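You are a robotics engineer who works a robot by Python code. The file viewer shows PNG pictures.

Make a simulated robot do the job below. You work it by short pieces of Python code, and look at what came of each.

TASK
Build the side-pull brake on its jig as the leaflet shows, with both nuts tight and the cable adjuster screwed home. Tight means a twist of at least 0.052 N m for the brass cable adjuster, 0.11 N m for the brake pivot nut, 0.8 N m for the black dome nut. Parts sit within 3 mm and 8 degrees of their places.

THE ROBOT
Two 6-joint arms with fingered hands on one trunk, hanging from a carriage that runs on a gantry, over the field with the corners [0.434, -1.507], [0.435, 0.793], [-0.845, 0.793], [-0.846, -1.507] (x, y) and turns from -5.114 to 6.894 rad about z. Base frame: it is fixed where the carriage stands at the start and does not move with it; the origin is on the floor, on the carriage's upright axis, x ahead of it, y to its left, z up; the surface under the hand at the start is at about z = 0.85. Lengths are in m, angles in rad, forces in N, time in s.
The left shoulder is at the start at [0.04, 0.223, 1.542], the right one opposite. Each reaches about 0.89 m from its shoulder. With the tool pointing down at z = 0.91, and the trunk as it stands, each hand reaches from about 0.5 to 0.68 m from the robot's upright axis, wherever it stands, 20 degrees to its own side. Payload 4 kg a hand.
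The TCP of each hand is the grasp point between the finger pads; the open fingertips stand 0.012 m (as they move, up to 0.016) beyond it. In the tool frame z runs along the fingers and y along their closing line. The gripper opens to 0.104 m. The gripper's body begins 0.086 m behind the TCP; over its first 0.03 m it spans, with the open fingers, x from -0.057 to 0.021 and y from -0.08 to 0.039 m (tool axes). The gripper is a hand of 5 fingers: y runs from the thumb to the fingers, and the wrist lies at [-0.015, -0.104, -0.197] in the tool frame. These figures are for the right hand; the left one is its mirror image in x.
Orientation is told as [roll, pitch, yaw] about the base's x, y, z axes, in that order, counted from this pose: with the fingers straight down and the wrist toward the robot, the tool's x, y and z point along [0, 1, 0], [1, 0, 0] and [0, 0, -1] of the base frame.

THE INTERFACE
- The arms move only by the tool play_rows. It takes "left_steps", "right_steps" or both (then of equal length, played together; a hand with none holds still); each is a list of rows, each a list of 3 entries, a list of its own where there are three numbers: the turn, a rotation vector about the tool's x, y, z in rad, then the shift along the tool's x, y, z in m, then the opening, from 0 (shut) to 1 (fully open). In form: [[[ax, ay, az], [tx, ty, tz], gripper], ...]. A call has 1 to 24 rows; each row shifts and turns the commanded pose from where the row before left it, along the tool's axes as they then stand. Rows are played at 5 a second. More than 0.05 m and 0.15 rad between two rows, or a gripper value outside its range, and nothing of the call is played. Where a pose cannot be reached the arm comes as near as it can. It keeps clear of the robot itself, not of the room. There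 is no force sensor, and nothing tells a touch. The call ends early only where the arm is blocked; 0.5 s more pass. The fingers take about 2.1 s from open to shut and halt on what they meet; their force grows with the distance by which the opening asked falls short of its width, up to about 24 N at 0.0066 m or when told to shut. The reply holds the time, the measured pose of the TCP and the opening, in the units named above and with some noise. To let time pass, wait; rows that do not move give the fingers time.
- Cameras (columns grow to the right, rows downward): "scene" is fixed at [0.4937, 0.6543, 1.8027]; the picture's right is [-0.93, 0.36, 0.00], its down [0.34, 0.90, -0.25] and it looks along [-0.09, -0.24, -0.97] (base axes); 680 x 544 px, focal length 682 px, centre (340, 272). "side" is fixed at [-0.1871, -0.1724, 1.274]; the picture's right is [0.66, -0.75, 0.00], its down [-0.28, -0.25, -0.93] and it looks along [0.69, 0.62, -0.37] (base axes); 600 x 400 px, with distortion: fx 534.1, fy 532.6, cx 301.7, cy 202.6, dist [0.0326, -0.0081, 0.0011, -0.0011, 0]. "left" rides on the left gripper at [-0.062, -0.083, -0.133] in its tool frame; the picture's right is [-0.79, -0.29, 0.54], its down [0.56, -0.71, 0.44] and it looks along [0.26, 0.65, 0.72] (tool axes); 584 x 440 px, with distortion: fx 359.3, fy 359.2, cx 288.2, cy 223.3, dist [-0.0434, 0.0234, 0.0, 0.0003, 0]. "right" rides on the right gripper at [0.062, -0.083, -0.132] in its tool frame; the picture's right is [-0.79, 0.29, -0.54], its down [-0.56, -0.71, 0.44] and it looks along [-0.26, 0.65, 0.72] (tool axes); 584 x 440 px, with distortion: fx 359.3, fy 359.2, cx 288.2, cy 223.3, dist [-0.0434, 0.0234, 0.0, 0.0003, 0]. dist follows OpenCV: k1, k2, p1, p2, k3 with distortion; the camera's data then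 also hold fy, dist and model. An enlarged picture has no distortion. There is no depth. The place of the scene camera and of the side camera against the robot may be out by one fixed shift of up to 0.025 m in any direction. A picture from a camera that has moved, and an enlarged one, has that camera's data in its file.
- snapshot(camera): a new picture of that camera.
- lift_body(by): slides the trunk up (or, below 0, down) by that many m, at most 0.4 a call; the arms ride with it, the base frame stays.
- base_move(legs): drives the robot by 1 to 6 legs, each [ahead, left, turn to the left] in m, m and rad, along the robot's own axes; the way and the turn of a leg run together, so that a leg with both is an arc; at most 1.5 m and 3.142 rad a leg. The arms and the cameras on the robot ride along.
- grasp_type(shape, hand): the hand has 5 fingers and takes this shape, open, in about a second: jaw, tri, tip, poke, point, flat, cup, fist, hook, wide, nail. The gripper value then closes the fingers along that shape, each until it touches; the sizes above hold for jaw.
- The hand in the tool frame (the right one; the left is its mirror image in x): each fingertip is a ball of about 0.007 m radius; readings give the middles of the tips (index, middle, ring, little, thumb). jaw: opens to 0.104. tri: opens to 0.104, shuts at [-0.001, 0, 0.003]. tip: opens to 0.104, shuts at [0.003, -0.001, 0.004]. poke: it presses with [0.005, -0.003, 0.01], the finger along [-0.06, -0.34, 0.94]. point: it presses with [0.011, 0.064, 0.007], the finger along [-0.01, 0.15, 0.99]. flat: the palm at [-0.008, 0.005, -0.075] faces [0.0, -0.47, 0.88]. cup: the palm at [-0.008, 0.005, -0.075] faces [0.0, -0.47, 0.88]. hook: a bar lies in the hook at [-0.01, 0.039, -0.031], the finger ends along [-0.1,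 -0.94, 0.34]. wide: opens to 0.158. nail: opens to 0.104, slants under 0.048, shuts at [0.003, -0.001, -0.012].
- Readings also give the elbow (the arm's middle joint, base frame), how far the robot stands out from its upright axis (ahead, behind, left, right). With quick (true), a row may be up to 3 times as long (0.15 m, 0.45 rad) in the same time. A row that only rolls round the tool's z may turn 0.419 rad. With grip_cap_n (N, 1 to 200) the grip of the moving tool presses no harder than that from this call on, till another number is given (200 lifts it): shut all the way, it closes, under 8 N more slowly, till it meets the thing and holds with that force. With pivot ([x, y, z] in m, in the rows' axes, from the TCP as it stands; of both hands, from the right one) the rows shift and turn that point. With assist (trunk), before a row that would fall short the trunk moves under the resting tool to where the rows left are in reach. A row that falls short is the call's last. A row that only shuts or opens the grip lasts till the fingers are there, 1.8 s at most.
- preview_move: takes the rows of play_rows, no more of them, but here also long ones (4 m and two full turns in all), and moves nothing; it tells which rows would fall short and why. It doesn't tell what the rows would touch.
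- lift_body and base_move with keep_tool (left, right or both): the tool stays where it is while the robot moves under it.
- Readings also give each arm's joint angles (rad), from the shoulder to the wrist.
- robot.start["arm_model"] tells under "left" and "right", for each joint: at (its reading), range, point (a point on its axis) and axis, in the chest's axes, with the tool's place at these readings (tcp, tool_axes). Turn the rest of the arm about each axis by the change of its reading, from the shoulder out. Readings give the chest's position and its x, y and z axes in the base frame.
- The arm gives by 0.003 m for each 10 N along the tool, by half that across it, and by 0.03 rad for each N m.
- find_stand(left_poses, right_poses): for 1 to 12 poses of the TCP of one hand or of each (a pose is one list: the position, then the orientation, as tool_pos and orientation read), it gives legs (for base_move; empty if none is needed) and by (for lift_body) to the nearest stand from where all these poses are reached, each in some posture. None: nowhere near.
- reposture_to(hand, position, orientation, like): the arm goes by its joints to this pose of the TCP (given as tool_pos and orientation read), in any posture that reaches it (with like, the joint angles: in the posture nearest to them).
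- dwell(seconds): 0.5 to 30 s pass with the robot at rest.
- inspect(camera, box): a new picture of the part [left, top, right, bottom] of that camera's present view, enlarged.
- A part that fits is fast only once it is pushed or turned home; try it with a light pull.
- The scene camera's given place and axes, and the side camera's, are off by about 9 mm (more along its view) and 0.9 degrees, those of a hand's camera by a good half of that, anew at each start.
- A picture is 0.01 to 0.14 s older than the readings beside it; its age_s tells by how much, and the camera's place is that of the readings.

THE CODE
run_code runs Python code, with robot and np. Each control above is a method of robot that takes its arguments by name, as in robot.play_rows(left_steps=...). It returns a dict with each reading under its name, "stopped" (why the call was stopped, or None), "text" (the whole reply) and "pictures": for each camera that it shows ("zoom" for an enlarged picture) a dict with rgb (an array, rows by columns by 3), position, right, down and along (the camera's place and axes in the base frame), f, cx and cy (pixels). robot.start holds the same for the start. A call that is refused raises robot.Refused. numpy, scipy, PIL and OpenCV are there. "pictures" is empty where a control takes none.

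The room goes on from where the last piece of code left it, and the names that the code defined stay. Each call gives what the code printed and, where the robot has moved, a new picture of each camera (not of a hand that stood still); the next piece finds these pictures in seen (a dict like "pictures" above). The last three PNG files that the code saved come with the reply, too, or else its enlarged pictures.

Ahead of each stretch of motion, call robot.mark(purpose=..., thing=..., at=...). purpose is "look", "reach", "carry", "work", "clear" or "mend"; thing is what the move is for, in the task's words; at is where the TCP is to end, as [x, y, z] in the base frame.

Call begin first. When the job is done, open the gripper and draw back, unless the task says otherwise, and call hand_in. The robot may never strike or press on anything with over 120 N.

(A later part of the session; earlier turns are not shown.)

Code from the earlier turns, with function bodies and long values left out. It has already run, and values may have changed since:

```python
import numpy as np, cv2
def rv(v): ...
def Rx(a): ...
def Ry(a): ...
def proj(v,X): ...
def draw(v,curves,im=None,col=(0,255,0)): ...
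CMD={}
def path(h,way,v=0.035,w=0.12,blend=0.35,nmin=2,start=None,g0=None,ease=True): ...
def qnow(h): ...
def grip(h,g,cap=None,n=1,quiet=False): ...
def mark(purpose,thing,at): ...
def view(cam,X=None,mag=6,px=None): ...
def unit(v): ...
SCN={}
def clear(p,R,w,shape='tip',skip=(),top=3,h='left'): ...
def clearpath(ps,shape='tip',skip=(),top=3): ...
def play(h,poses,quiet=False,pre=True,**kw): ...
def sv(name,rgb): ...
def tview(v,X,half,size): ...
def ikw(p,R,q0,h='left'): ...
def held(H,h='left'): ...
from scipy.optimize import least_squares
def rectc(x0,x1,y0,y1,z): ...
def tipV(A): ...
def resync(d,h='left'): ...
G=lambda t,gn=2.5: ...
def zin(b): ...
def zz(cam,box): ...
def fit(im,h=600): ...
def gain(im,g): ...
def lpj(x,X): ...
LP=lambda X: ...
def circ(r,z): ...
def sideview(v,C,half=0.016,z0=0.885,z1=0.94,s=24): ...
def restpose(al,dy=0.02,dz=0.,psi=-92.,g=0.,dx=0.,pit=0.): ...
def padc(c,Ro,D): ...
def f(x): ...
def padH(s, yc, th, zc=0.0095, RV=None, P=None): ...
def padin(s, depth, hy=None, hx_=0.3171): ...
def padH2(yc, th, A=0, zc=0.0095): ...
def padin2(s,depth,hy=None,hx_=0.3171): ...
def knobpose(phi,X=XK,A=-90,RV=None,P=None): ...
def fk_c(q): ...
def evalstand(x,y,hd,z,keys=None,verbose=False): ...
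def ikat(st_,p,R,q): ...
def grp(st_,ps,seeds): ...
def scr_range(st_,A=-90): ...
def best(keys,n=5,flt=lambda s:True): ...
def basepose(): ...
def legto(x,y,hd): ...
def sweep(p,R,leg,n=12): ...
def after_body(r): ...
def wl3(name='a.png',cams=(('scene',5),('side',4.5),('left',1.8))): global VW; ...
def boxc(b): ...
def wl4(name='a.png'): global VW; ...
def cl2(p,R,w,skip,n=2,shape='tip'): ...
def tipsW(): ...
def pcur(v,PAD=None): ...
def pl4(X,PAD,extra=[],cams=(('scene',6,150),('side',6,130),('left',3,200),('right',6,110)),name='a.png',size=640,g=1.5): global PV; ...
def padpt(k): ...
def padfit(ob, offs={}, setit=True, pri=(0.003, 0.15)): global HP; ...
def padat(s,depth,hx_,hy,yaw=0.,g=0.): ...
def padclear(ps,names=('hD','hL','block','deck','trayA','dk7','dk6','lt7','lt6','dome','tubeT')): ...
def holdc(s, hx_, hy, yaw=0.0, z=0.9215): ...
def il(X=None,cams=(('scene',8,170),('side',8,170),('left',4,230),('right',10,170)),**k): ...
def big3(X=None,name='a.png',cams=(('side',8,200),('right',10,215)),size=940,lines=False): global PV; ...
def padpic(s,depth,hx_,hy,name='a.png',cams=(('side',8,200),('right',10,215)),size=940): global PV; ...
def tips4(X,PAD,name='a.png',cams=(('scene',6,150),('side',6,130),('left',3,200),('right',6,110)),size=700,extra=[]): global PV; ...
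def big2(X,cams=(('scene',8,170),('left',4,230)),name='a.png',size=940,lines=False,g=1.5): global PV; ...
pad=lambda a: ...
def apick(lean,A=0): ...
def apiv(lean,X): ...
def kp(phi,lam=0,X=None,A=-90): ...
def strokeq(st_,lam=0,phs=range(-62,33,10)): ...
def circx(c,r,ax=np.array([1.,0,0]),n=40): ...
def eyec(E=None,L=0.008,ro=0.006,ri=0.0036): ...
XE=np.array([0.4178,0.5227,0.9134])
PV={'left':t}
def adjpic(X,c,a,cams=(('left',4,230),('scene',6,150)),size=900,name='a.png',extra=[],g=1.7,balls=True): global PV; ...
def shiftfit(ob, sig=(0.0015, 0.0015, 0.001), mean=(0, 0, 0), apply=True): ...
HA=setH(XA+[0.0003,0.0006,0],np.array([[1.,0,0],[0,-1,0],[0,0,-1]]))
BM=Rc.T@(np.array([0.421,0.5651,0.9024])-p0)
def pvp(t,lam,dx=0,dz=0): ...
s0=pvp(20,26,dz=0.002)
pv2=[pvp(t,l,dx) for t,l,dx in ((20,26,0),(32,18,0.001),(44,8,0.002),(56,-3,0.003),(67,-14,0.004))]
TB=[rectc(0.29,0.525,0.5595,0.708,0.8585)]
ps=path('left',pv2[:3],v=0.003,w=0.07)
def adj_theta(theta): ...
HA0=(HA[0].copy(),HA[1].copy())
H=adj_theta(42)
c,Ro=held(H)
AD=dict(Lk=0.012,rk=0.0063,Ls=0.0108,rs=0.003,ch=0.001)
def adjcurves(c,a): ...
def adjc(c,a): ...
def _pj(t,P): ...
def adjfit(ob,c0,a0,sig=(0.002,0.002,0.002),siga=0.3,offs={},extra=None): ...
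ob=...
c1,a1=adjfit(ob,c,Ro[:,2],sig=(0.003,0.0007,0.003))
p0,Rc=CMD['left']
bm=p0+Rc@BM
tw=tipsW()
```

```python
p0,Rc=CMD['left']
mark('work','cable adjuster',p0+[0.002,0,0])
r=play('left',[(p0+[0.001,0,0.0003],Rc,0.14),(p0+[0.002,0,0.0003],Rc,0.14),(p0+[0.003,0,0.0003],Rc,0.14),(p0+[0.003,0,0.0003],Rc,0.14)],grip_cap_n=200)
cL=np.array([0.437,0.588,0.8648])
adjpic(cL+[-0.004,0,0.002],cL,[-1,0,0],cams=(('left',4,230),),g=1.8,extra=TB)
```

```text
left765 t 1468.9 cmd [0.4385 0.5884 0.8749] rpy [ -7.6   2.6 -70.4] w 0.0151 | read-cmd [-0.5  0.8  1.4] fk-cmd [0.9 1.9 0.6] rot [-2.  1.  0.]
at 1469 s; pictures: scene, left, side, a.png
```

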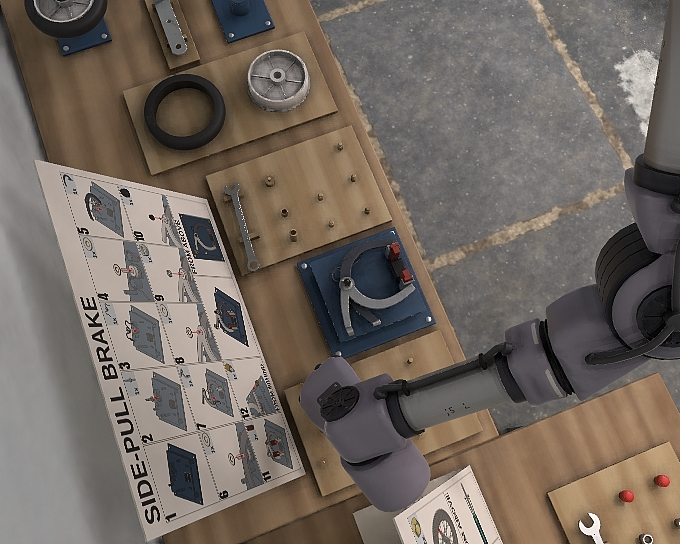

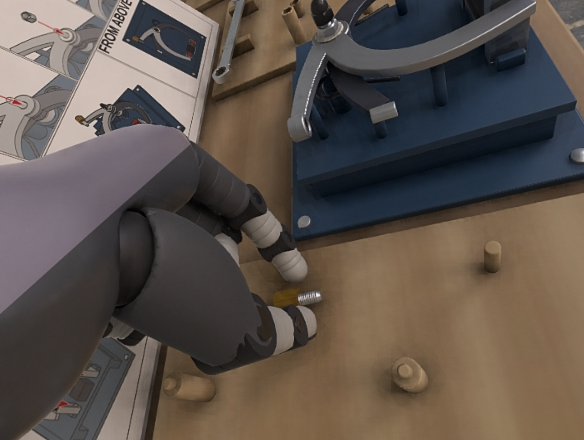

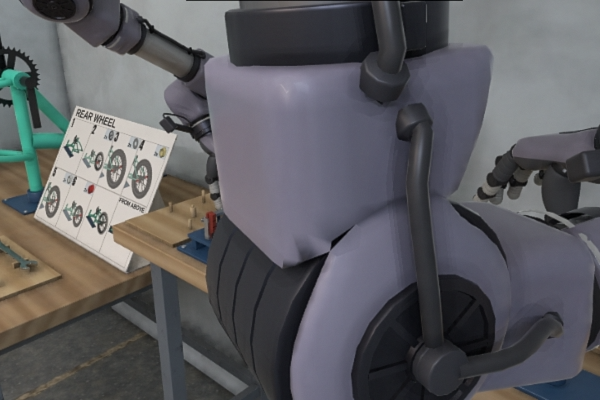

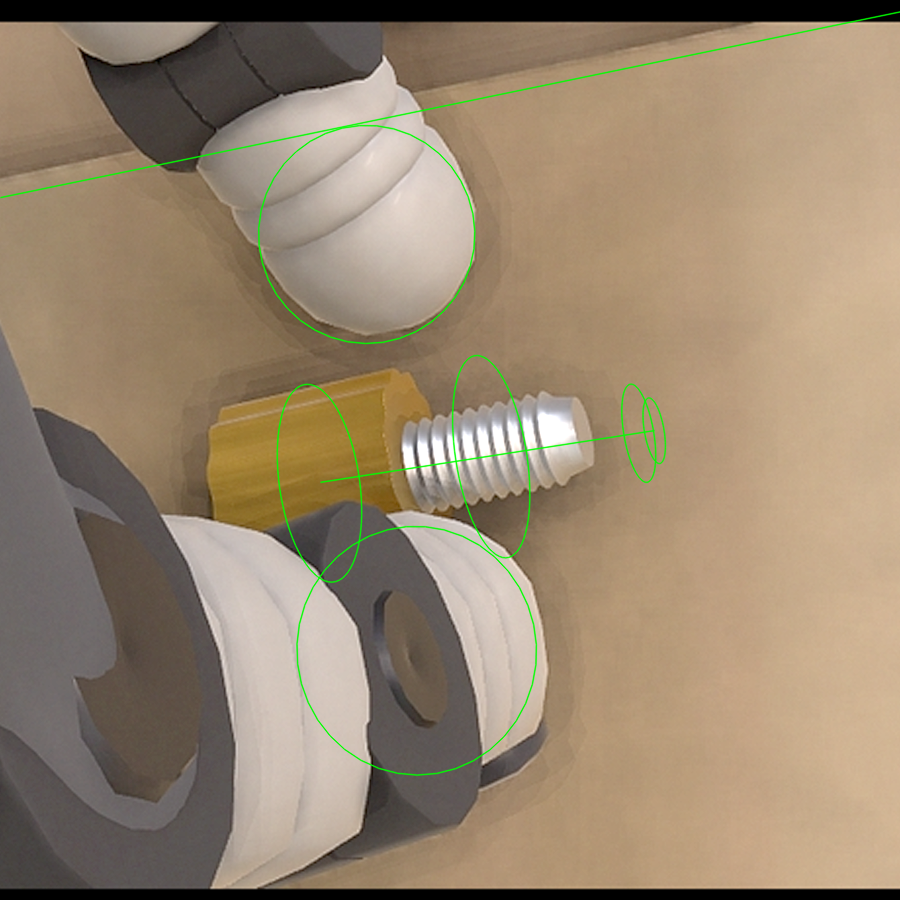

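```python
AD.update(Ls=0.011,ch=0.0022,rt=0.0023)
def adjcurves(c,a):
    Lk,rk,Ls,rs,ch,rt=[AD[k] for k in ('Lk','rk','Ls','rs','ch','rt')]
    return dict(rear=circx(c-a*Lk/2,rk,a,72),front=circx(c+a*Lk/2,rk,a,72),root=circx(c+a*Lk/2,rs,a,72),tipc=circx(c+a*(Lk/2+Ls-ch),rs,a,72),tip=circx(c+a*(Lk/2+Ls),rt,a,72))
ob={'left':{'rear':[(209,430),(209,480),(213,525),(220,406)],'front':[(395,368),(412,375),(429,405),(385,410),(386,450),(393,490)],'k':[(300,387)],'s':[(415,420),(480,405),(543,391),(470,505),(545,490)],'tip':[(578,397),(592,430),(594,463)],'root':[(402,440),(404,475)]}}
c1,a1=adjfit(ob,cL+[0.005,0,0],[-1,0,0],sig=(0.01,0.01,0.0004),extra=lambda c,a:[a[2]/0.01])
sv('a.png',draw(G(PV['left'],1.8),adjc(c1,a1)))
print('yaw',np.degrees(np.arctan2(-a1[1],-a1[0])))
tw=tipsW(); print(tw[[0,4]])
```

```text
res [ 0.1 -0.1  0.1  0.3  0.1 -0.2 -0.3 -0.3 -0.3 -0.2  0.2 -0.1 -0.1  0.  -0.   0.   0.  -0.  -0.  -0.   0.1] c [0.442  0.5883 0.8649] a [-0.998 -0.057 -0.018] shift [-0.   0.3  0.1] []
yaw 3.260084127685932
[[0.4369 0.5742 0.8708]
 [0.4328 0.6021 0.8729]]
at 1469 s; pictures: a.png
```

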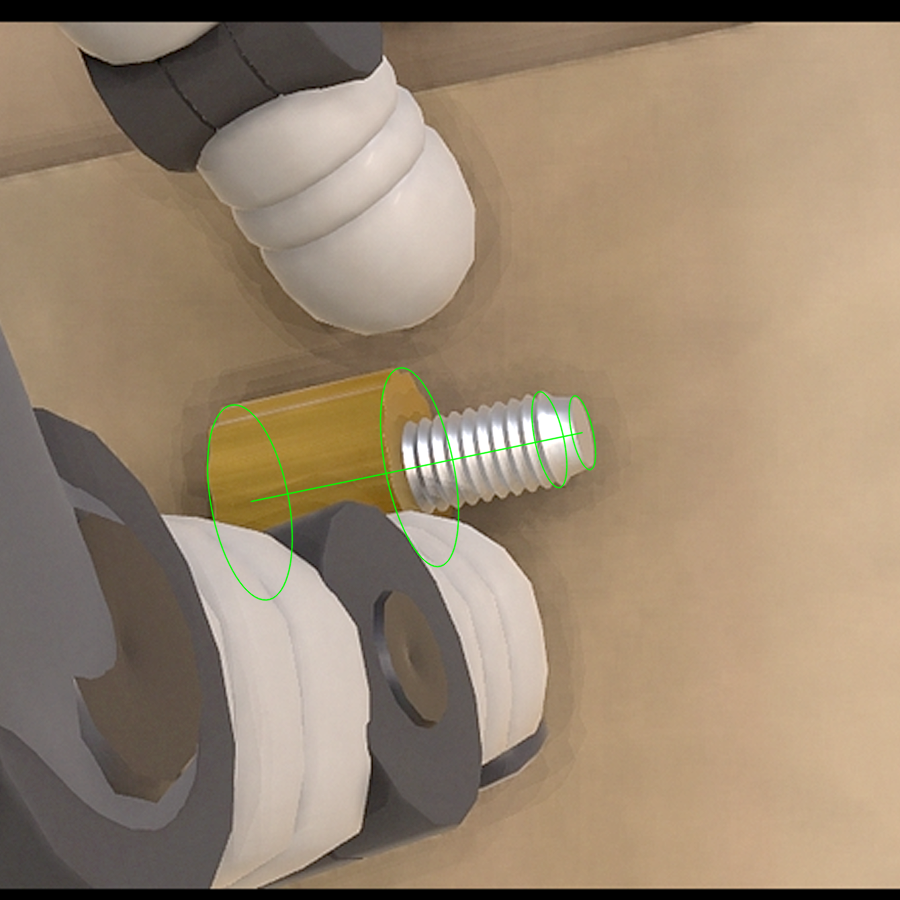

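```python
Rg=Ry(np.radians(8))@tipV(-85); Xg=np.array([0.4428,0.5883,0.8664]); pg=Xg-Rg@BM
ps=path('left',[(pg+[-0.001,0,0.0045],Rg,0.15),(pg,Rg,0.15)],v=0.004)
mark('reach','cable adjuster',pg)
r=play('left',ps)
adjpic(c1+[-0.003,0,0.002],c1,a1,cams=(('left',4,230),),g=1.8,extra=TB)
tw=tipsW(); print(tw[[0,4]])
```

```text
left766 t 1470.4 cmd [0.4459 0.5887 0.8693] rpy [ -7.4   2.8 -68.4] w 0.0156 | read-cmd [-1.5  0.7  1. ] fk-cmd [-0.1  1.9  0.7] rot [-3. -1. -0.] 
[[0.4448 0.5745 0.8651]
 [0.4397 0.6022 0.8673]]
at 1470 s; pictures: scene, left, side, a.png
```

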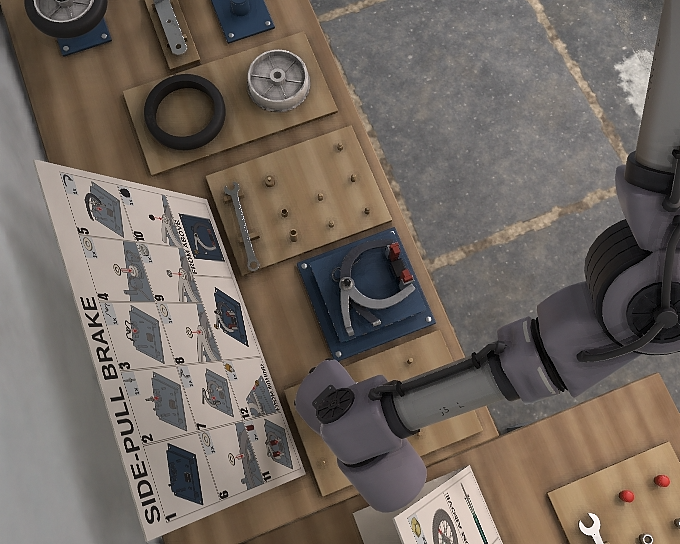

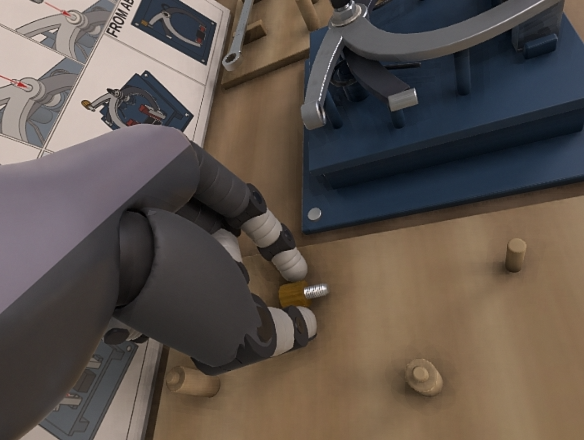

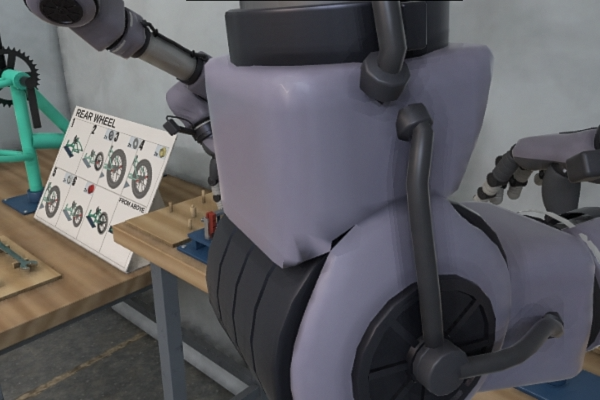

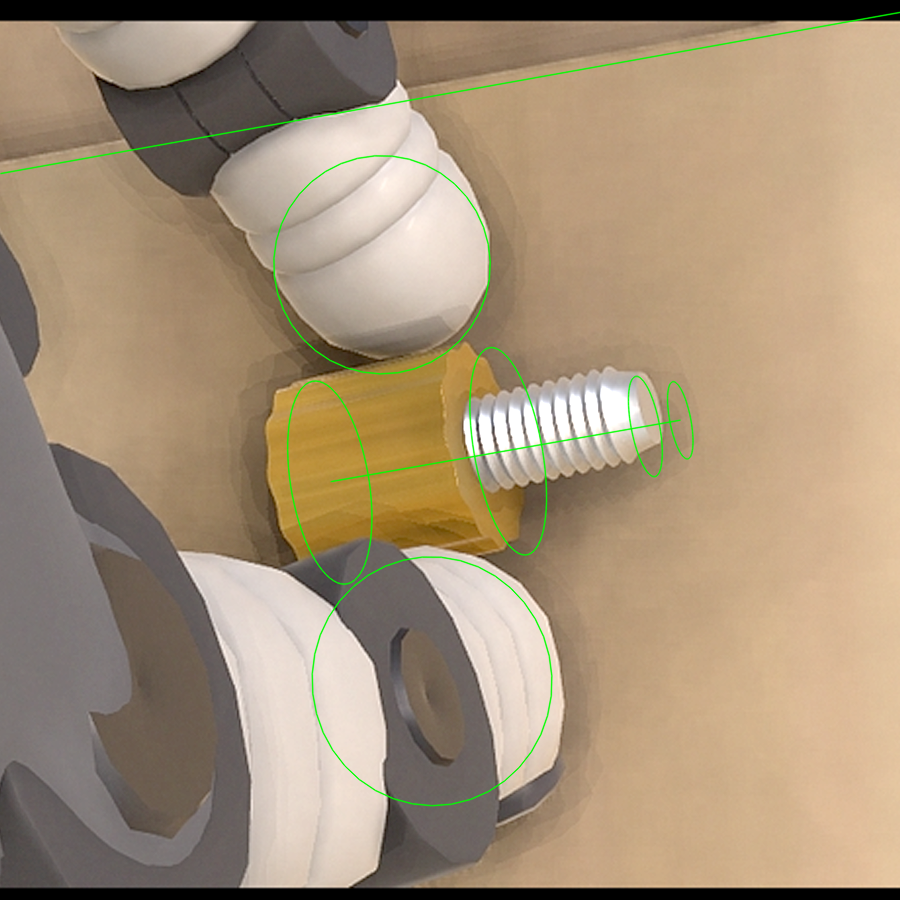

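```python
resync([-0.0014,0.0003,0.0002])
pg2=pg+[0.0003,0,-0.0005]
r=play('left',[(pg2,Rg,0.15),(pg2,Rg,0.15)])
r=grip('left',0.0,cap=7.5)
adjpic(c1+[-0.003,0,0.002],c1,a1,cams=(('left',4,230),),g=1.8,extra=TB)
tw=tipsW(); print(tw[[0,4]])
```

```text
left767 t 1471.2 cmd [0.4462 0.5887 0.8688] rpy [ -7.5   2.9 -68.5] w 0.0139 | read-cmd [0.6 0.8 2.2] fk-cmd [1.9 1.4 1. ] rot [-2.  1. -2.] 
left768 t 1472.3 cmd [0.4462 0.5887 0.8688] rpy [ -7.5   2.9 -68.5] w 0.0097 | read-cmd [0.8 0.7 1.9] fk-cmd [2.3 1.7 0.9] rot [-2.  1. -1.] 
[[0.4443 0.5785 0.8648]
 [0.4418 0.6004 0.8672]]
at 1472 s; pictures: scene, left, side, a.png
```

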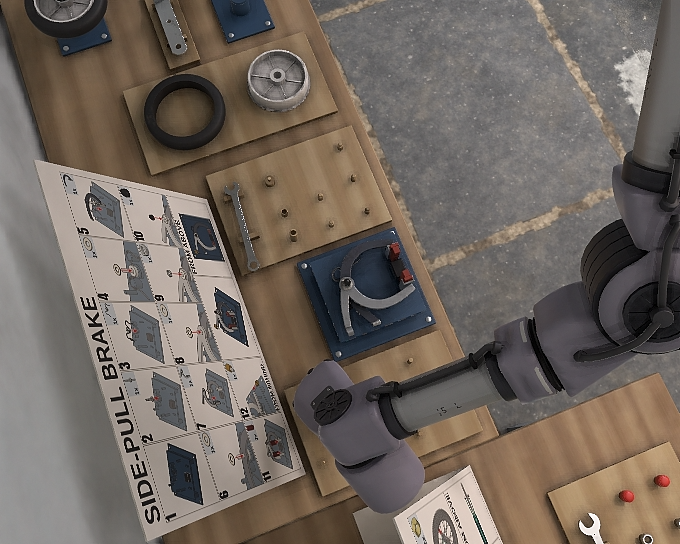

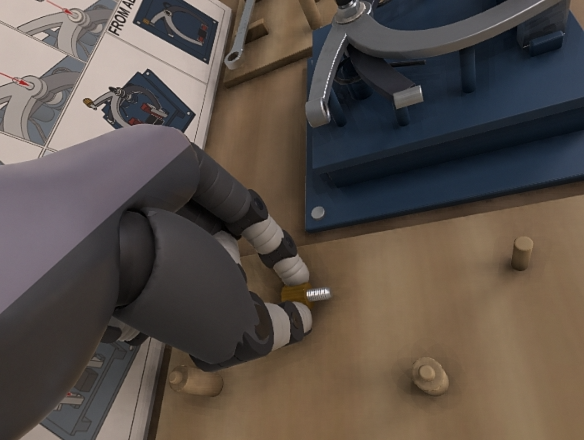

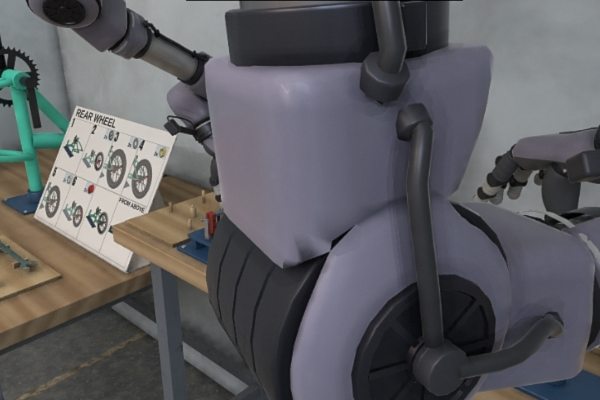

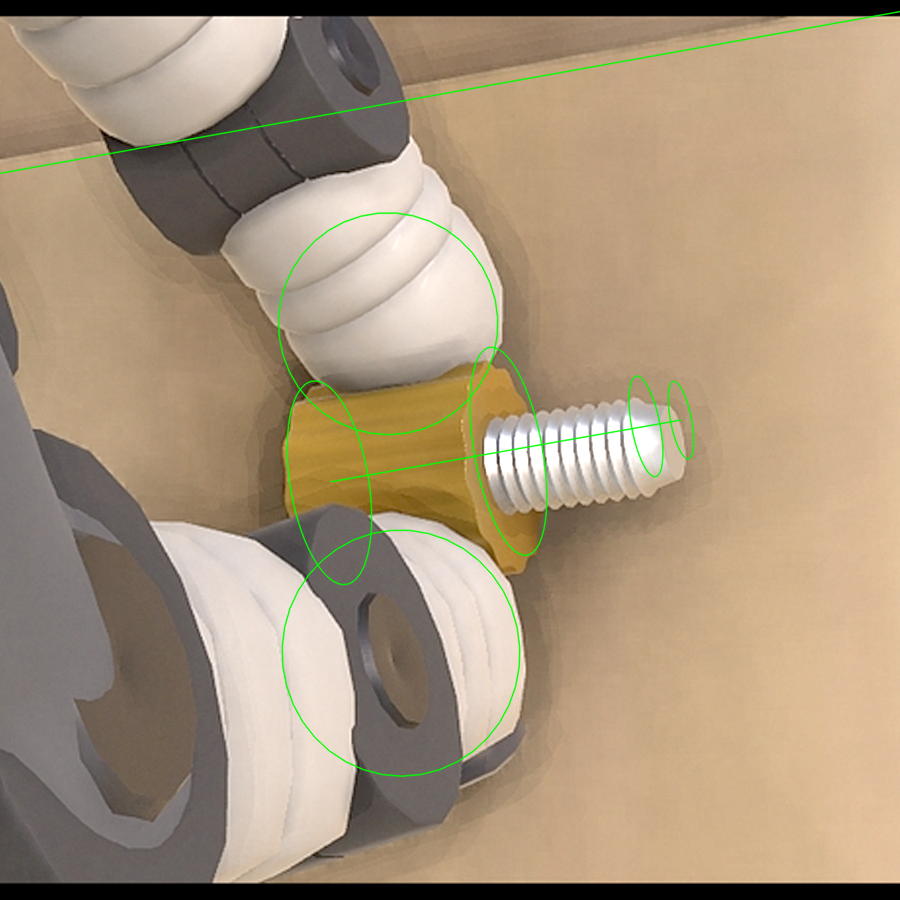

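```python
ob={'left':{'rear':[(284,450),(287,500),(292,405),(310,390)],'front':[(483,362),(510,370),(527,410),(533,520),(522,572),(462,425),(467,465),(480,510)],'s':[(497,417),(570,407),(637,398),(520,513),(590,506),(640,497)],'tip':[(673,407),(685,440),(683,477)],'root':[(484,445),(487,475)]}}
c1,a1=adjfit(ob,c1,a1,sig=(0.003,0.003,0.0004),extra=lambda c,a:[a[2]/0.015])
def setHA(c,a):
    global HA
    p,R=CMD['left']; HA=(R.T@(c-p),R.T@unit(a))
def heldA():
    p,R=CMD['left']; return p+R@HA[0],R@HA[1]
setHA(c1,a1); p0,Rc=CMD['left']; print('pinch-c',((p0+Rc@BM-c1)*1e3).round(1))
def minrot(a,b):
    v=np.cross(a,b); s=np.linalg.norm(v); return np.eye(3) if s<1e-9 else rv(v/s*np.arctan2(s,a@b))
AX=np.array([-1.,0,0]); RA0=Rc.copy()
def adjat(gap,phi,dy=0,dz=0,g=0.,Rb=None):
    # adjuster on the eye's axis, its tip gap behind the eye's rear face (negative: inside)
    Rb=RA0 if Rb is None else Rb
    R=Rx(np.radians(-phi))@minrot(Rb@HA[1],AX)@Rb; c=XE+[gap+AD['Lk']/2+AD['Ls'],dy,dz]
    return c-R@HA[0],R,g
SCN['eye']=('cap',XE-[0.0042,0,0],XE-[0.0036,0,0],0.0062)
e=adjat(0.008,-55); m_=adjat(0.012,-25,dy=0.022,dz=-0.002)
way=[(p0+[0.001,-0.001,0.012],Rc,0),m_,e]
ps=path('left',way,v=0.012,w=0.1); print(len(ps),clearpath(ps[2:],'tip',top=5))
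q=qnow('left')
for p,R,g in ps: q=ikw(p,R,q); print(q.round(2),(p+R@HA[0]).round(3))
for gp in (0,-0.003,-0.007,-0.011): print(gp,[clear(*adjat(gp,ph)[:2],0.01,'tip',top=2) for ph in (-55,-30,0,25)])
```

```text
res [-0.1 -0.2  0.  -0.1  0.1  0.3  0.1 -0.5  0.2  0.1 -0.1 -0.3 -0.1 -0.1 -0.1 -0.1  0.1 -0.1 -0.1 -0.1 -0.1  0.1  0. ] c [0.4424 0.5889 0.8646] a [-1.    -0.019 -0.013] shift [ 0.4  0.6 -0.2] []
pinch-c [ 0.7 -0.6  1.3]
13 [(15.3, 'index', 'lev', 10), (15.4, 'thumb', 'eye', 10), (15.6, 'index', 'eye', 10), (17.3, 'thumb', 'lev', 10), (17.6, 'index', 'trayB', 0)]
[-0.25  0.84  1.17  1.66 -1.03 -1.45] [0.443 0.589 0.869]
[-0.28  0.86  1.24  1.65 -1.01 -1.4 ] [0.443 0.587 0.877]
[-0.33  0.86  1.38  1.49 -0.96 -1.22] [0.444 0.578 0.884]
[-0.36  0.84  1.5   1.29 -0.97 -1.04] [0.445 0.569 0.891]
[-0.37  0.8   1.59  1.1  -1.02 -0.9 ] [0.446 0.56  0.899]
[-0.35  0.75  1.65  0.91 -1.1  -0.8 ] [0.446 0.552 0.905]
[-0.32  0.67  1.69  0.74 -1.2  -0.75] [0.446 0.545 0.909]
[-0.29  0.59  1.7   0.57 -1.3  -0.73] [0.446 0.54  0.912]
[-0.25  0.5   1.69  0.39 -1.38 -0.73] [0.445 0.536 0.912]
[-0.21  0.41  1.67  0.22 -1.43 -0.75] [0.444 0.531 0.913]
[-0.17  0.33  1.62  0.05 -1.47 -0.77] [0.444 0.527 0.913]
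[-0.15  0.27  1.58 -0.07 -1.48 -0.78] [0.443 0.524 0.913]
[-0.14  0.25  1.56 -0.12 -1.49 -0.78] [0.443 0.523 0.913]
0 [[(8.2, 'thumb', 'eye'), (10.8, 'index', 'lev')], [(8.2, 'thumb', 'eye'), (10.5, 'index', 'lev')], [(8.2, 'thumb', 'eye'), (10.8, 'index', 'lev')], [(8.2, 'thumb', 'eye'), (11.3, 'thumb', 'lev')]]
-0.003 [[(5.7, 'thumb', 'eye'), (8.2, 'index', 'lev')], [(5.7, 'thumb', 'eye'), (7.8, 'index', 'lev')], [(5.7, 'thumb', 'eye'), (8.0, 'index', 'lev')], [(5.7, 'thumb', 'eye'), (8.9, 'index', 'lev')]]
-0.007 [[(2.6, 'thumb', 'eye'), (4.8, 'index', 'lev')], [(2.6, 'thumb', 'eye'), (4.2, 'index', 'lev')], [(2.6, 'thumb', 'eye'), (4.4, 'index', 'lev')], [(2.6, 'thumb', 'eye'), (5.6, 'index', 'lev')]]
-0.011 [[(0.0, 'thumb', 'eye'), (1.7, 'index', 'lev')], [(0.0, 'thumb', 'eye'), (0.7, 'index', 'lev')], [(0.0, 'thumb', 'eye'), (0.8, 'index', 'lev')], [(0.0, 'thumb', 'eye'), (2.4, 'index', 'lev')]]
at 1472 s; pictures: none, as the robot has not moved
```

```python
mark('carry','cable adjuster',adjat(-0.003,-55)[0])
r=play('left',ps)
def eyec2(): return eyec(L=0.0078,ro=0.00585,ri=0.0037)
def insview(name='a.png',cams=(('left',5,230),('scene',10,200)),size=940,lines=True,X=None,g=1.6):
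    global PV
    c,a=heldA(); X=XE+[0.009,0,0] if X is None else X; PV={}; ims=[]
    for cm,m,h_ in cams:
        t=tview(view(cm,X,m),X,h_,size); PV[cm]=t; ims.append(draw(G(t,g),adjc(c,a)+eyec2() if lines else []))
    sv(name,np.hstack(ims))
insview(X=XE+[0.013,0,0],cams=(('left',3.5,230),('scene',8,200)))
```

```text
left769 t 1475.4 cmd [0.4467 0.5192 0.9155] rpy [ 20.5  52.8 -54.1] w 0.0096 | read-cmd [ 0.8 -0.   0.9] fk-cmd [2.2 0.1 0.2] rot [-1. -3.  4.]
at 1475 s; pictures: scene, left, side, a.png
```

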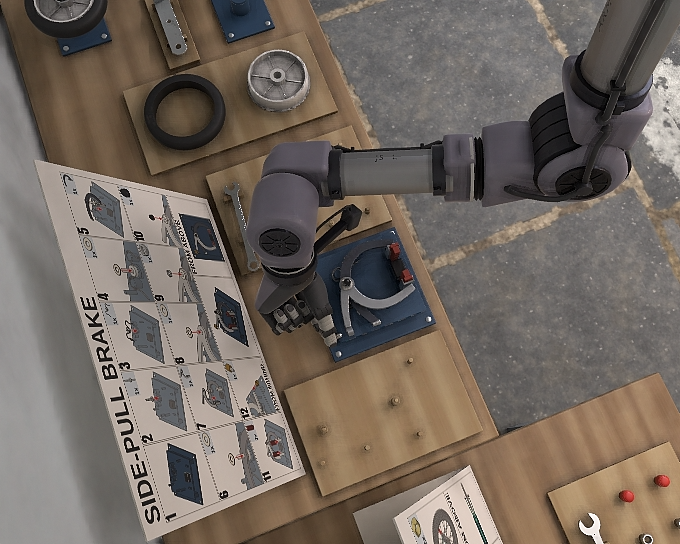

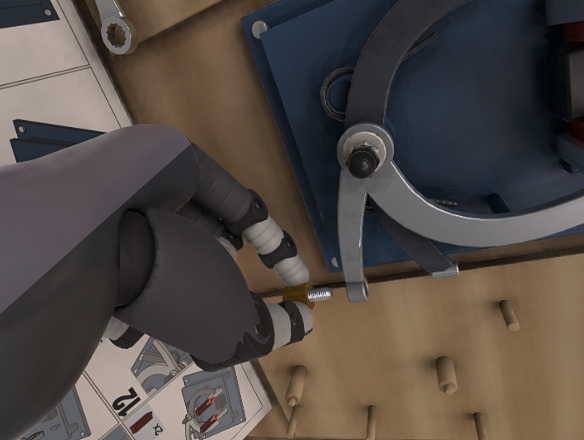

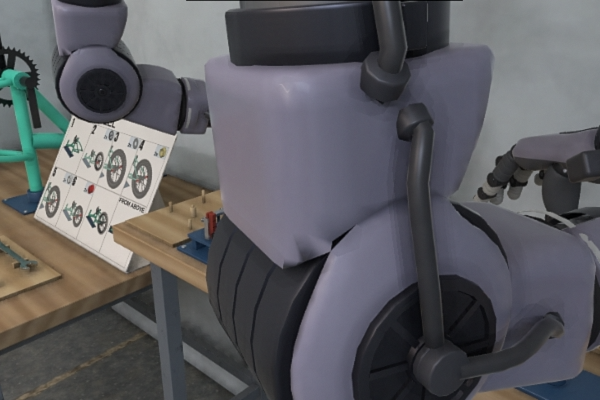

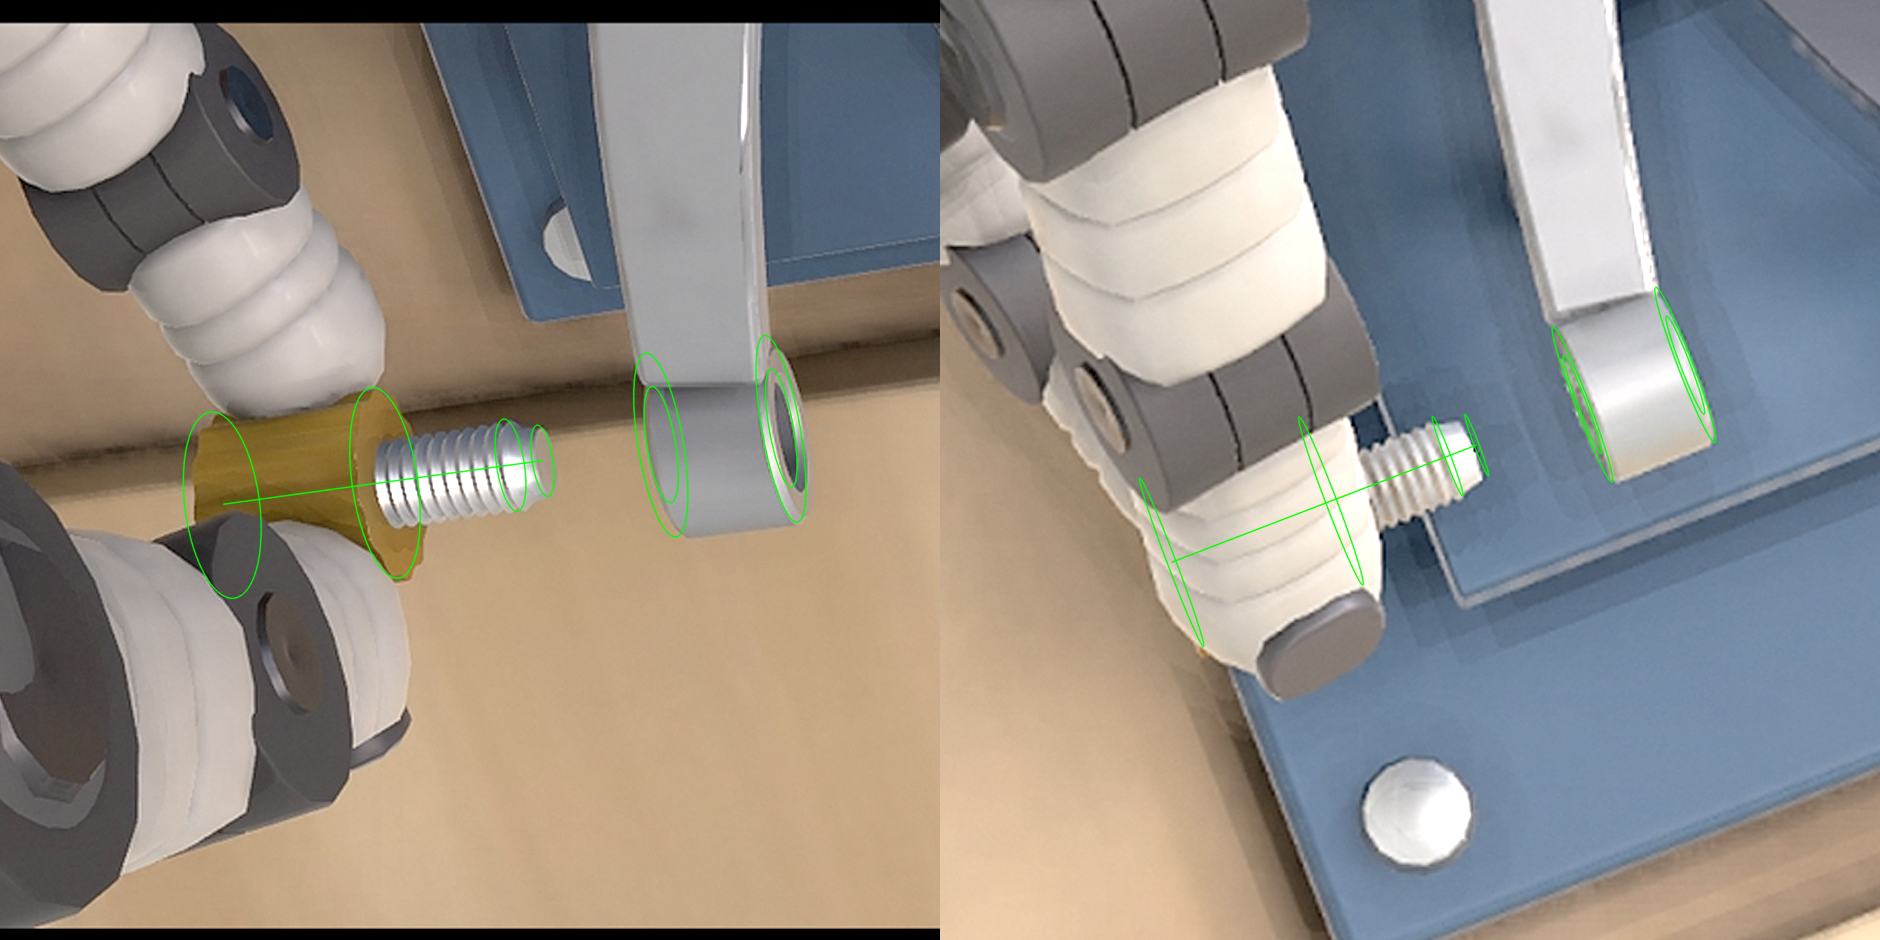

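```python
ps=path('left',[adjat(0.001,-55)],v=0.004)
r=play('left',ps)
insview(X=XE+[0.003,0,0],cams=(('left',6,200),('scene',12,180)))
insview(X=XE+[0.003,0,0],cams=(('right',14,150),),name='b.png',size=700)
```

```text
left770 t 1476.4 cmd [0.4397 0.5192 0.9155] rpy [ 20.5  52.8 -54.2] w 0.0087 | read-cmd [2.  1.2 0.4] fk-cmd [2.3 1.3 0.5] rot [-1. -3.  3.]
at 1476 s; pictures: scene, left, side, a.png, b.png
```

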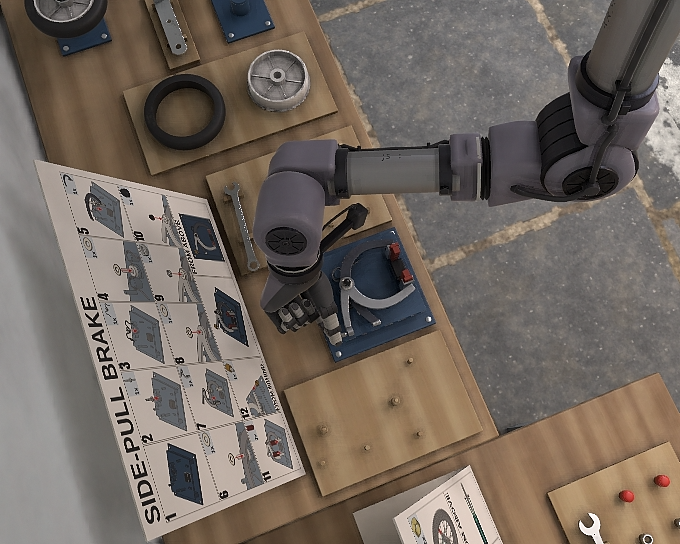

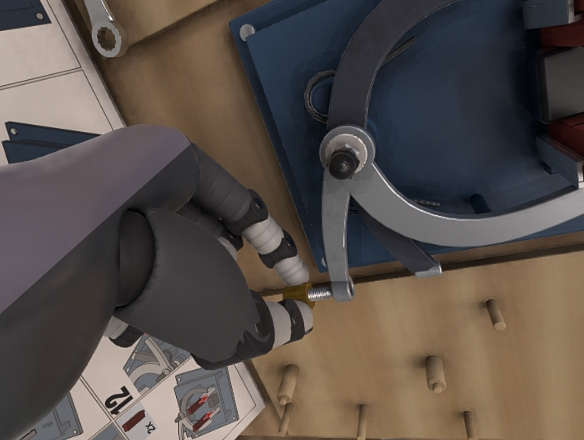

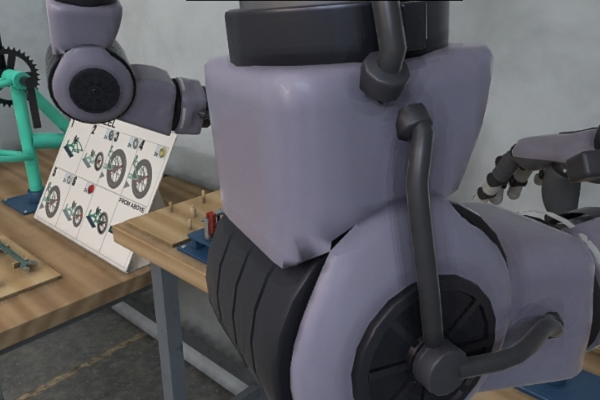

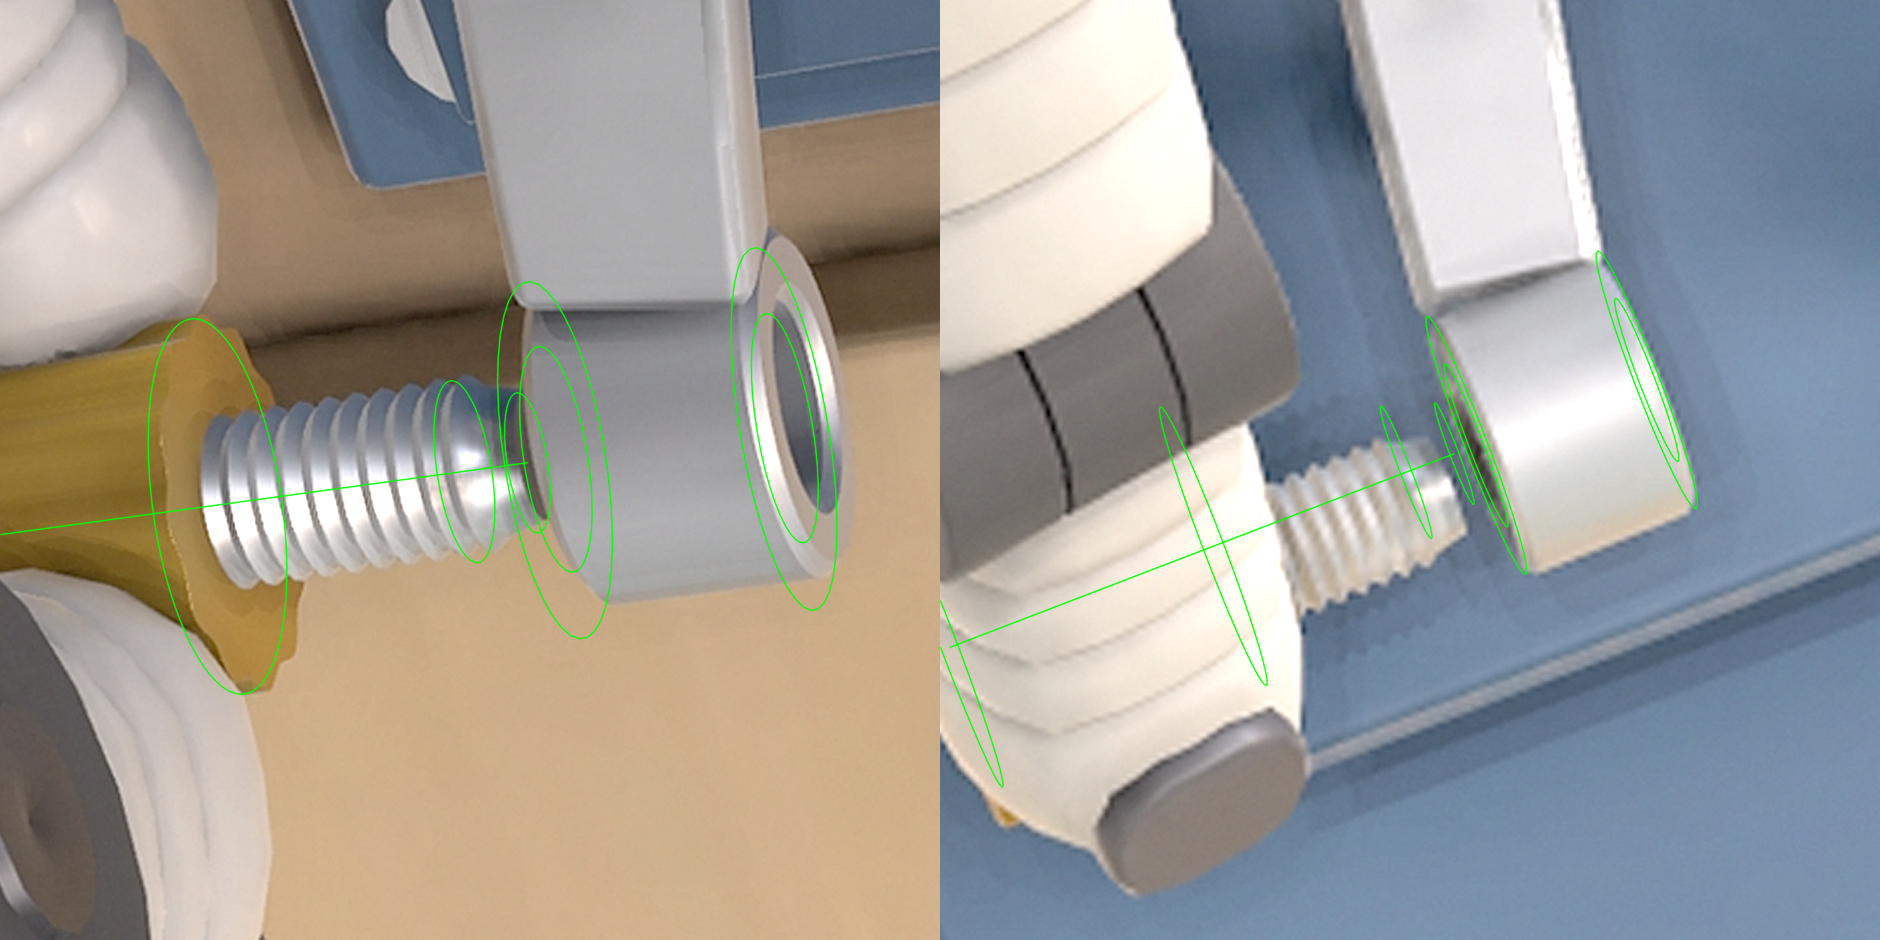

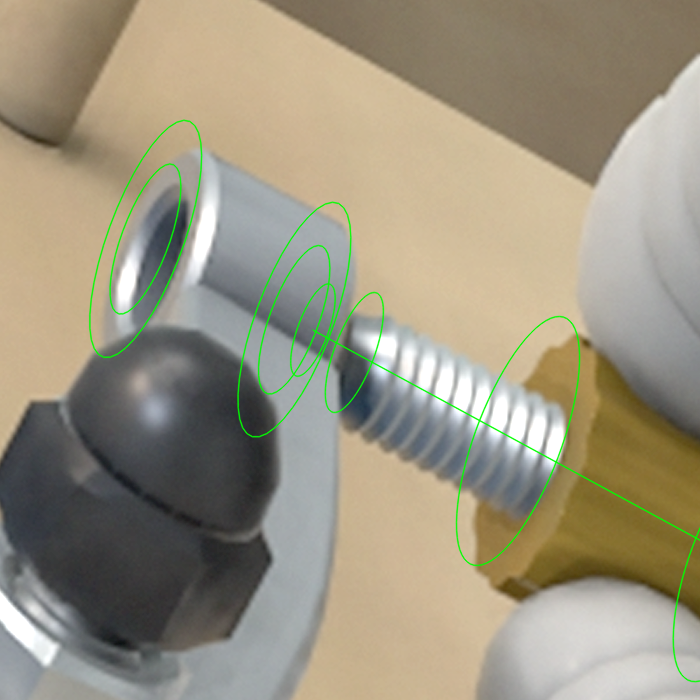

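```python
resync([0.0,0.00115,-0.0006])
r=play('left',[adjat(0.0008,-55),adjat(0.0005,-55)])
def ins3(X=None,name='a.png',lines=True,size=630):
    insview(X=XE+[0.002,0,0] if X is None else X,cams=(('left',6,170),('scene',12,150),('right',14,150)),name=name,size=size,lines=lines)
ins3(); ims=[draw(G(PV[k],1.6),[]) for k in PV]; sv('b.png',np.hstack(ims))
```

```text
left771 t 1476.9 cmd [0.4392 0.5192 0.9155] rpy [ 20.5  52.8 -54.2] w 0.0086 | read-cmd [ 0.3 -2.2  1. ] fk-cmd [2.3 0.2 0.1] rot [-1. -3.  3.]
at 1477 s; pictures: scene, side, a.png, b.png
```

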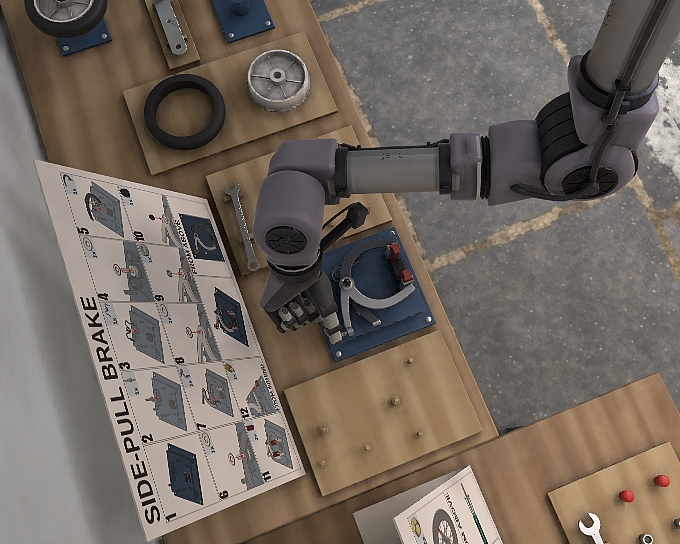

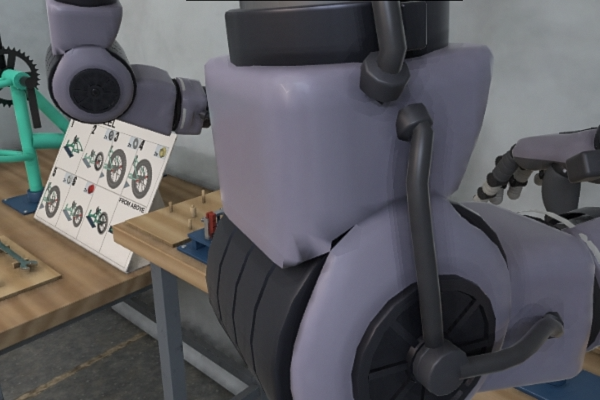

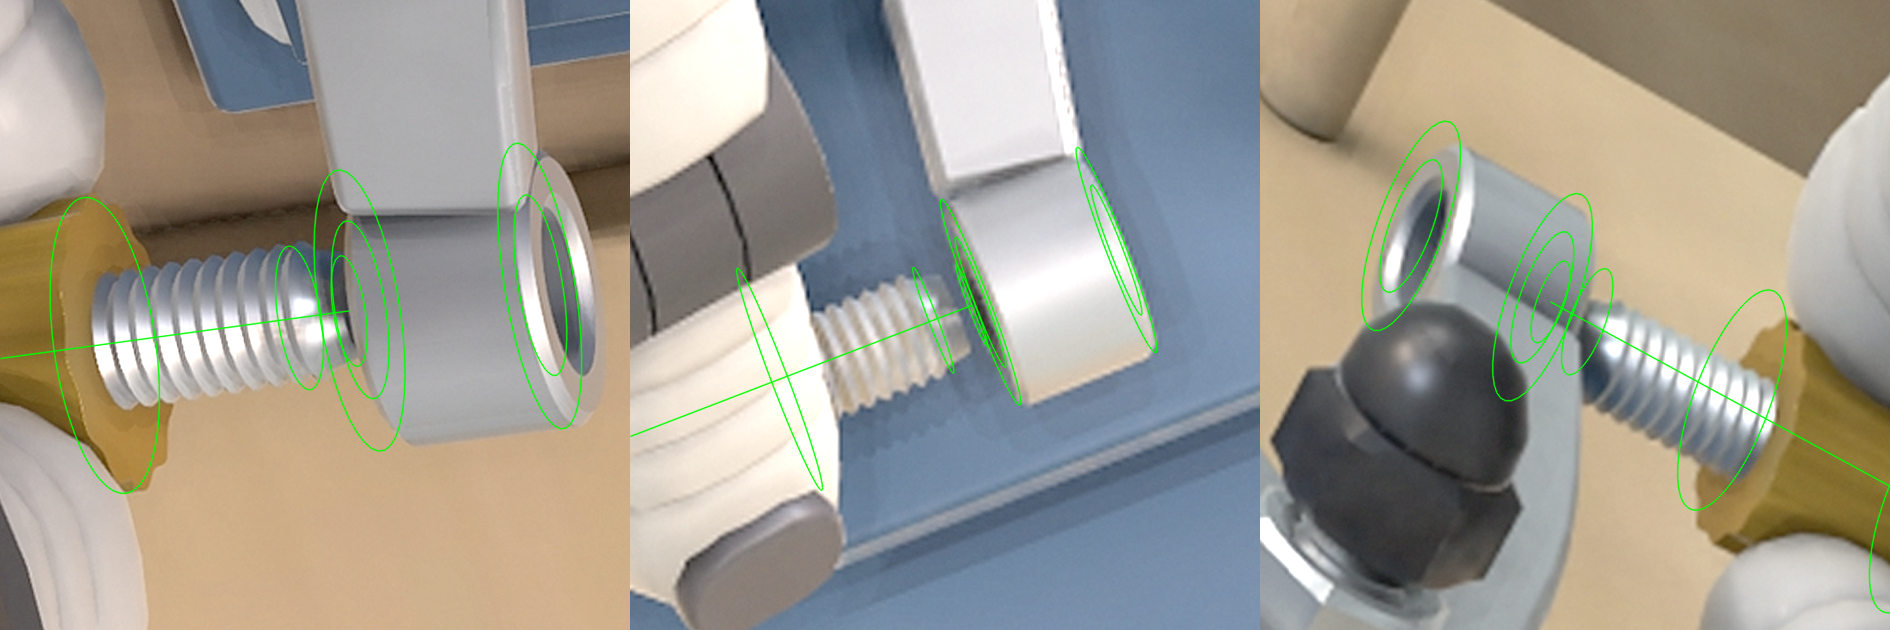

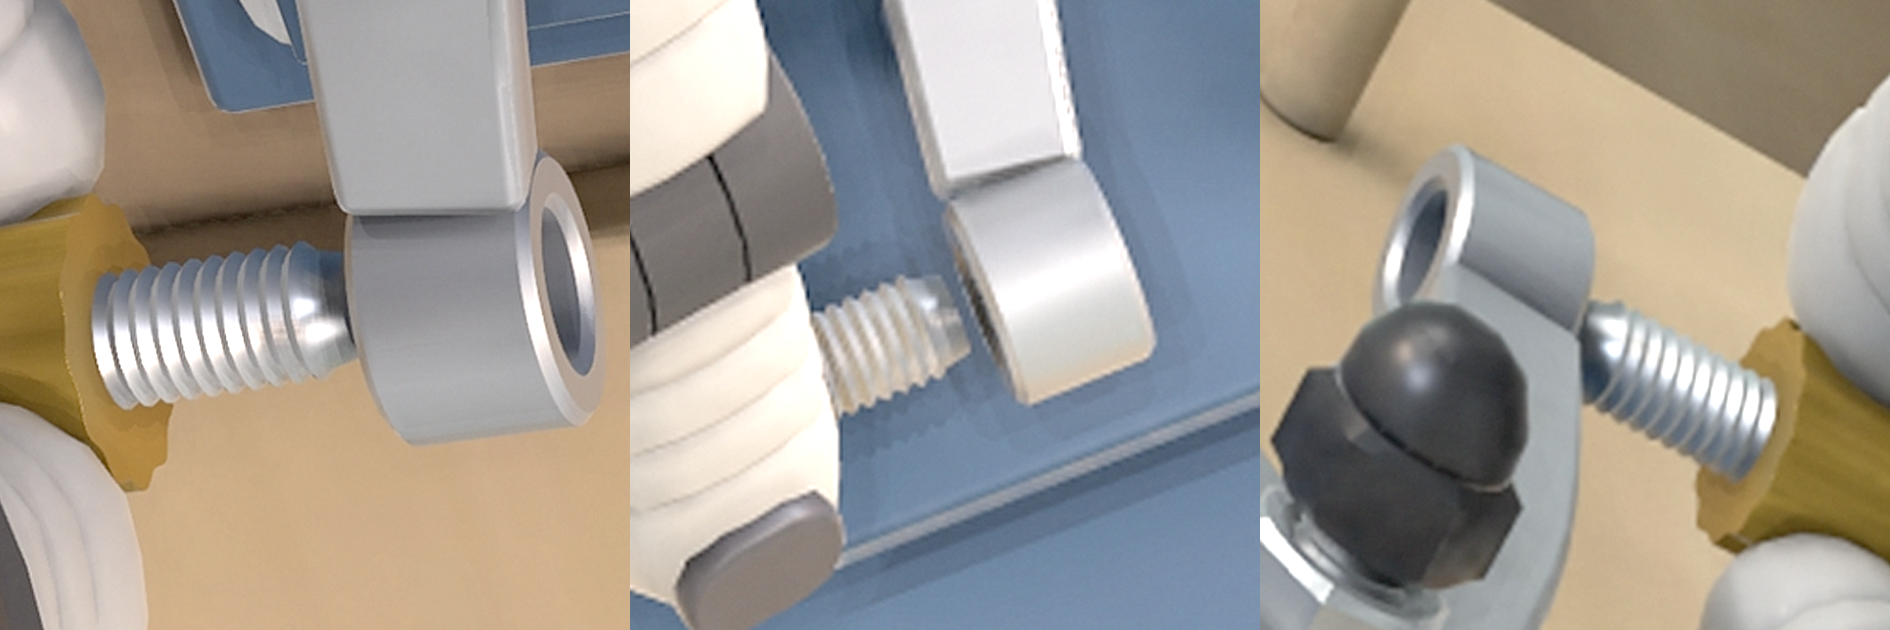

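```python
resync([0.0004,0.0002,-0.0005])
mark('work','cable adjuster',adjat(-0.004,-55)[0])
r=play('left',[adjat(0.0,-55),adjat(-0.001,-55),adjat(-0.002,-55),adjat(-0.003,-55)])
ins3(); ims=[draw(G(PV[k],1.6),[]) for k in PV]; sv('b.png',np.hstack(ims))
```

```text
left772 t 1478.1 cmd [0.4357 0.5192 0.9155] rpy [ 20.5  52.8 -54.2] w 0.0002 | read-cmd [ 0.7 -1.8  2. ] fk-cmd [1.4 0.2 1.2] rot [-1. -3.  3.]
at 1478 s; pictures: scene, left, side, a.png, b.png
```

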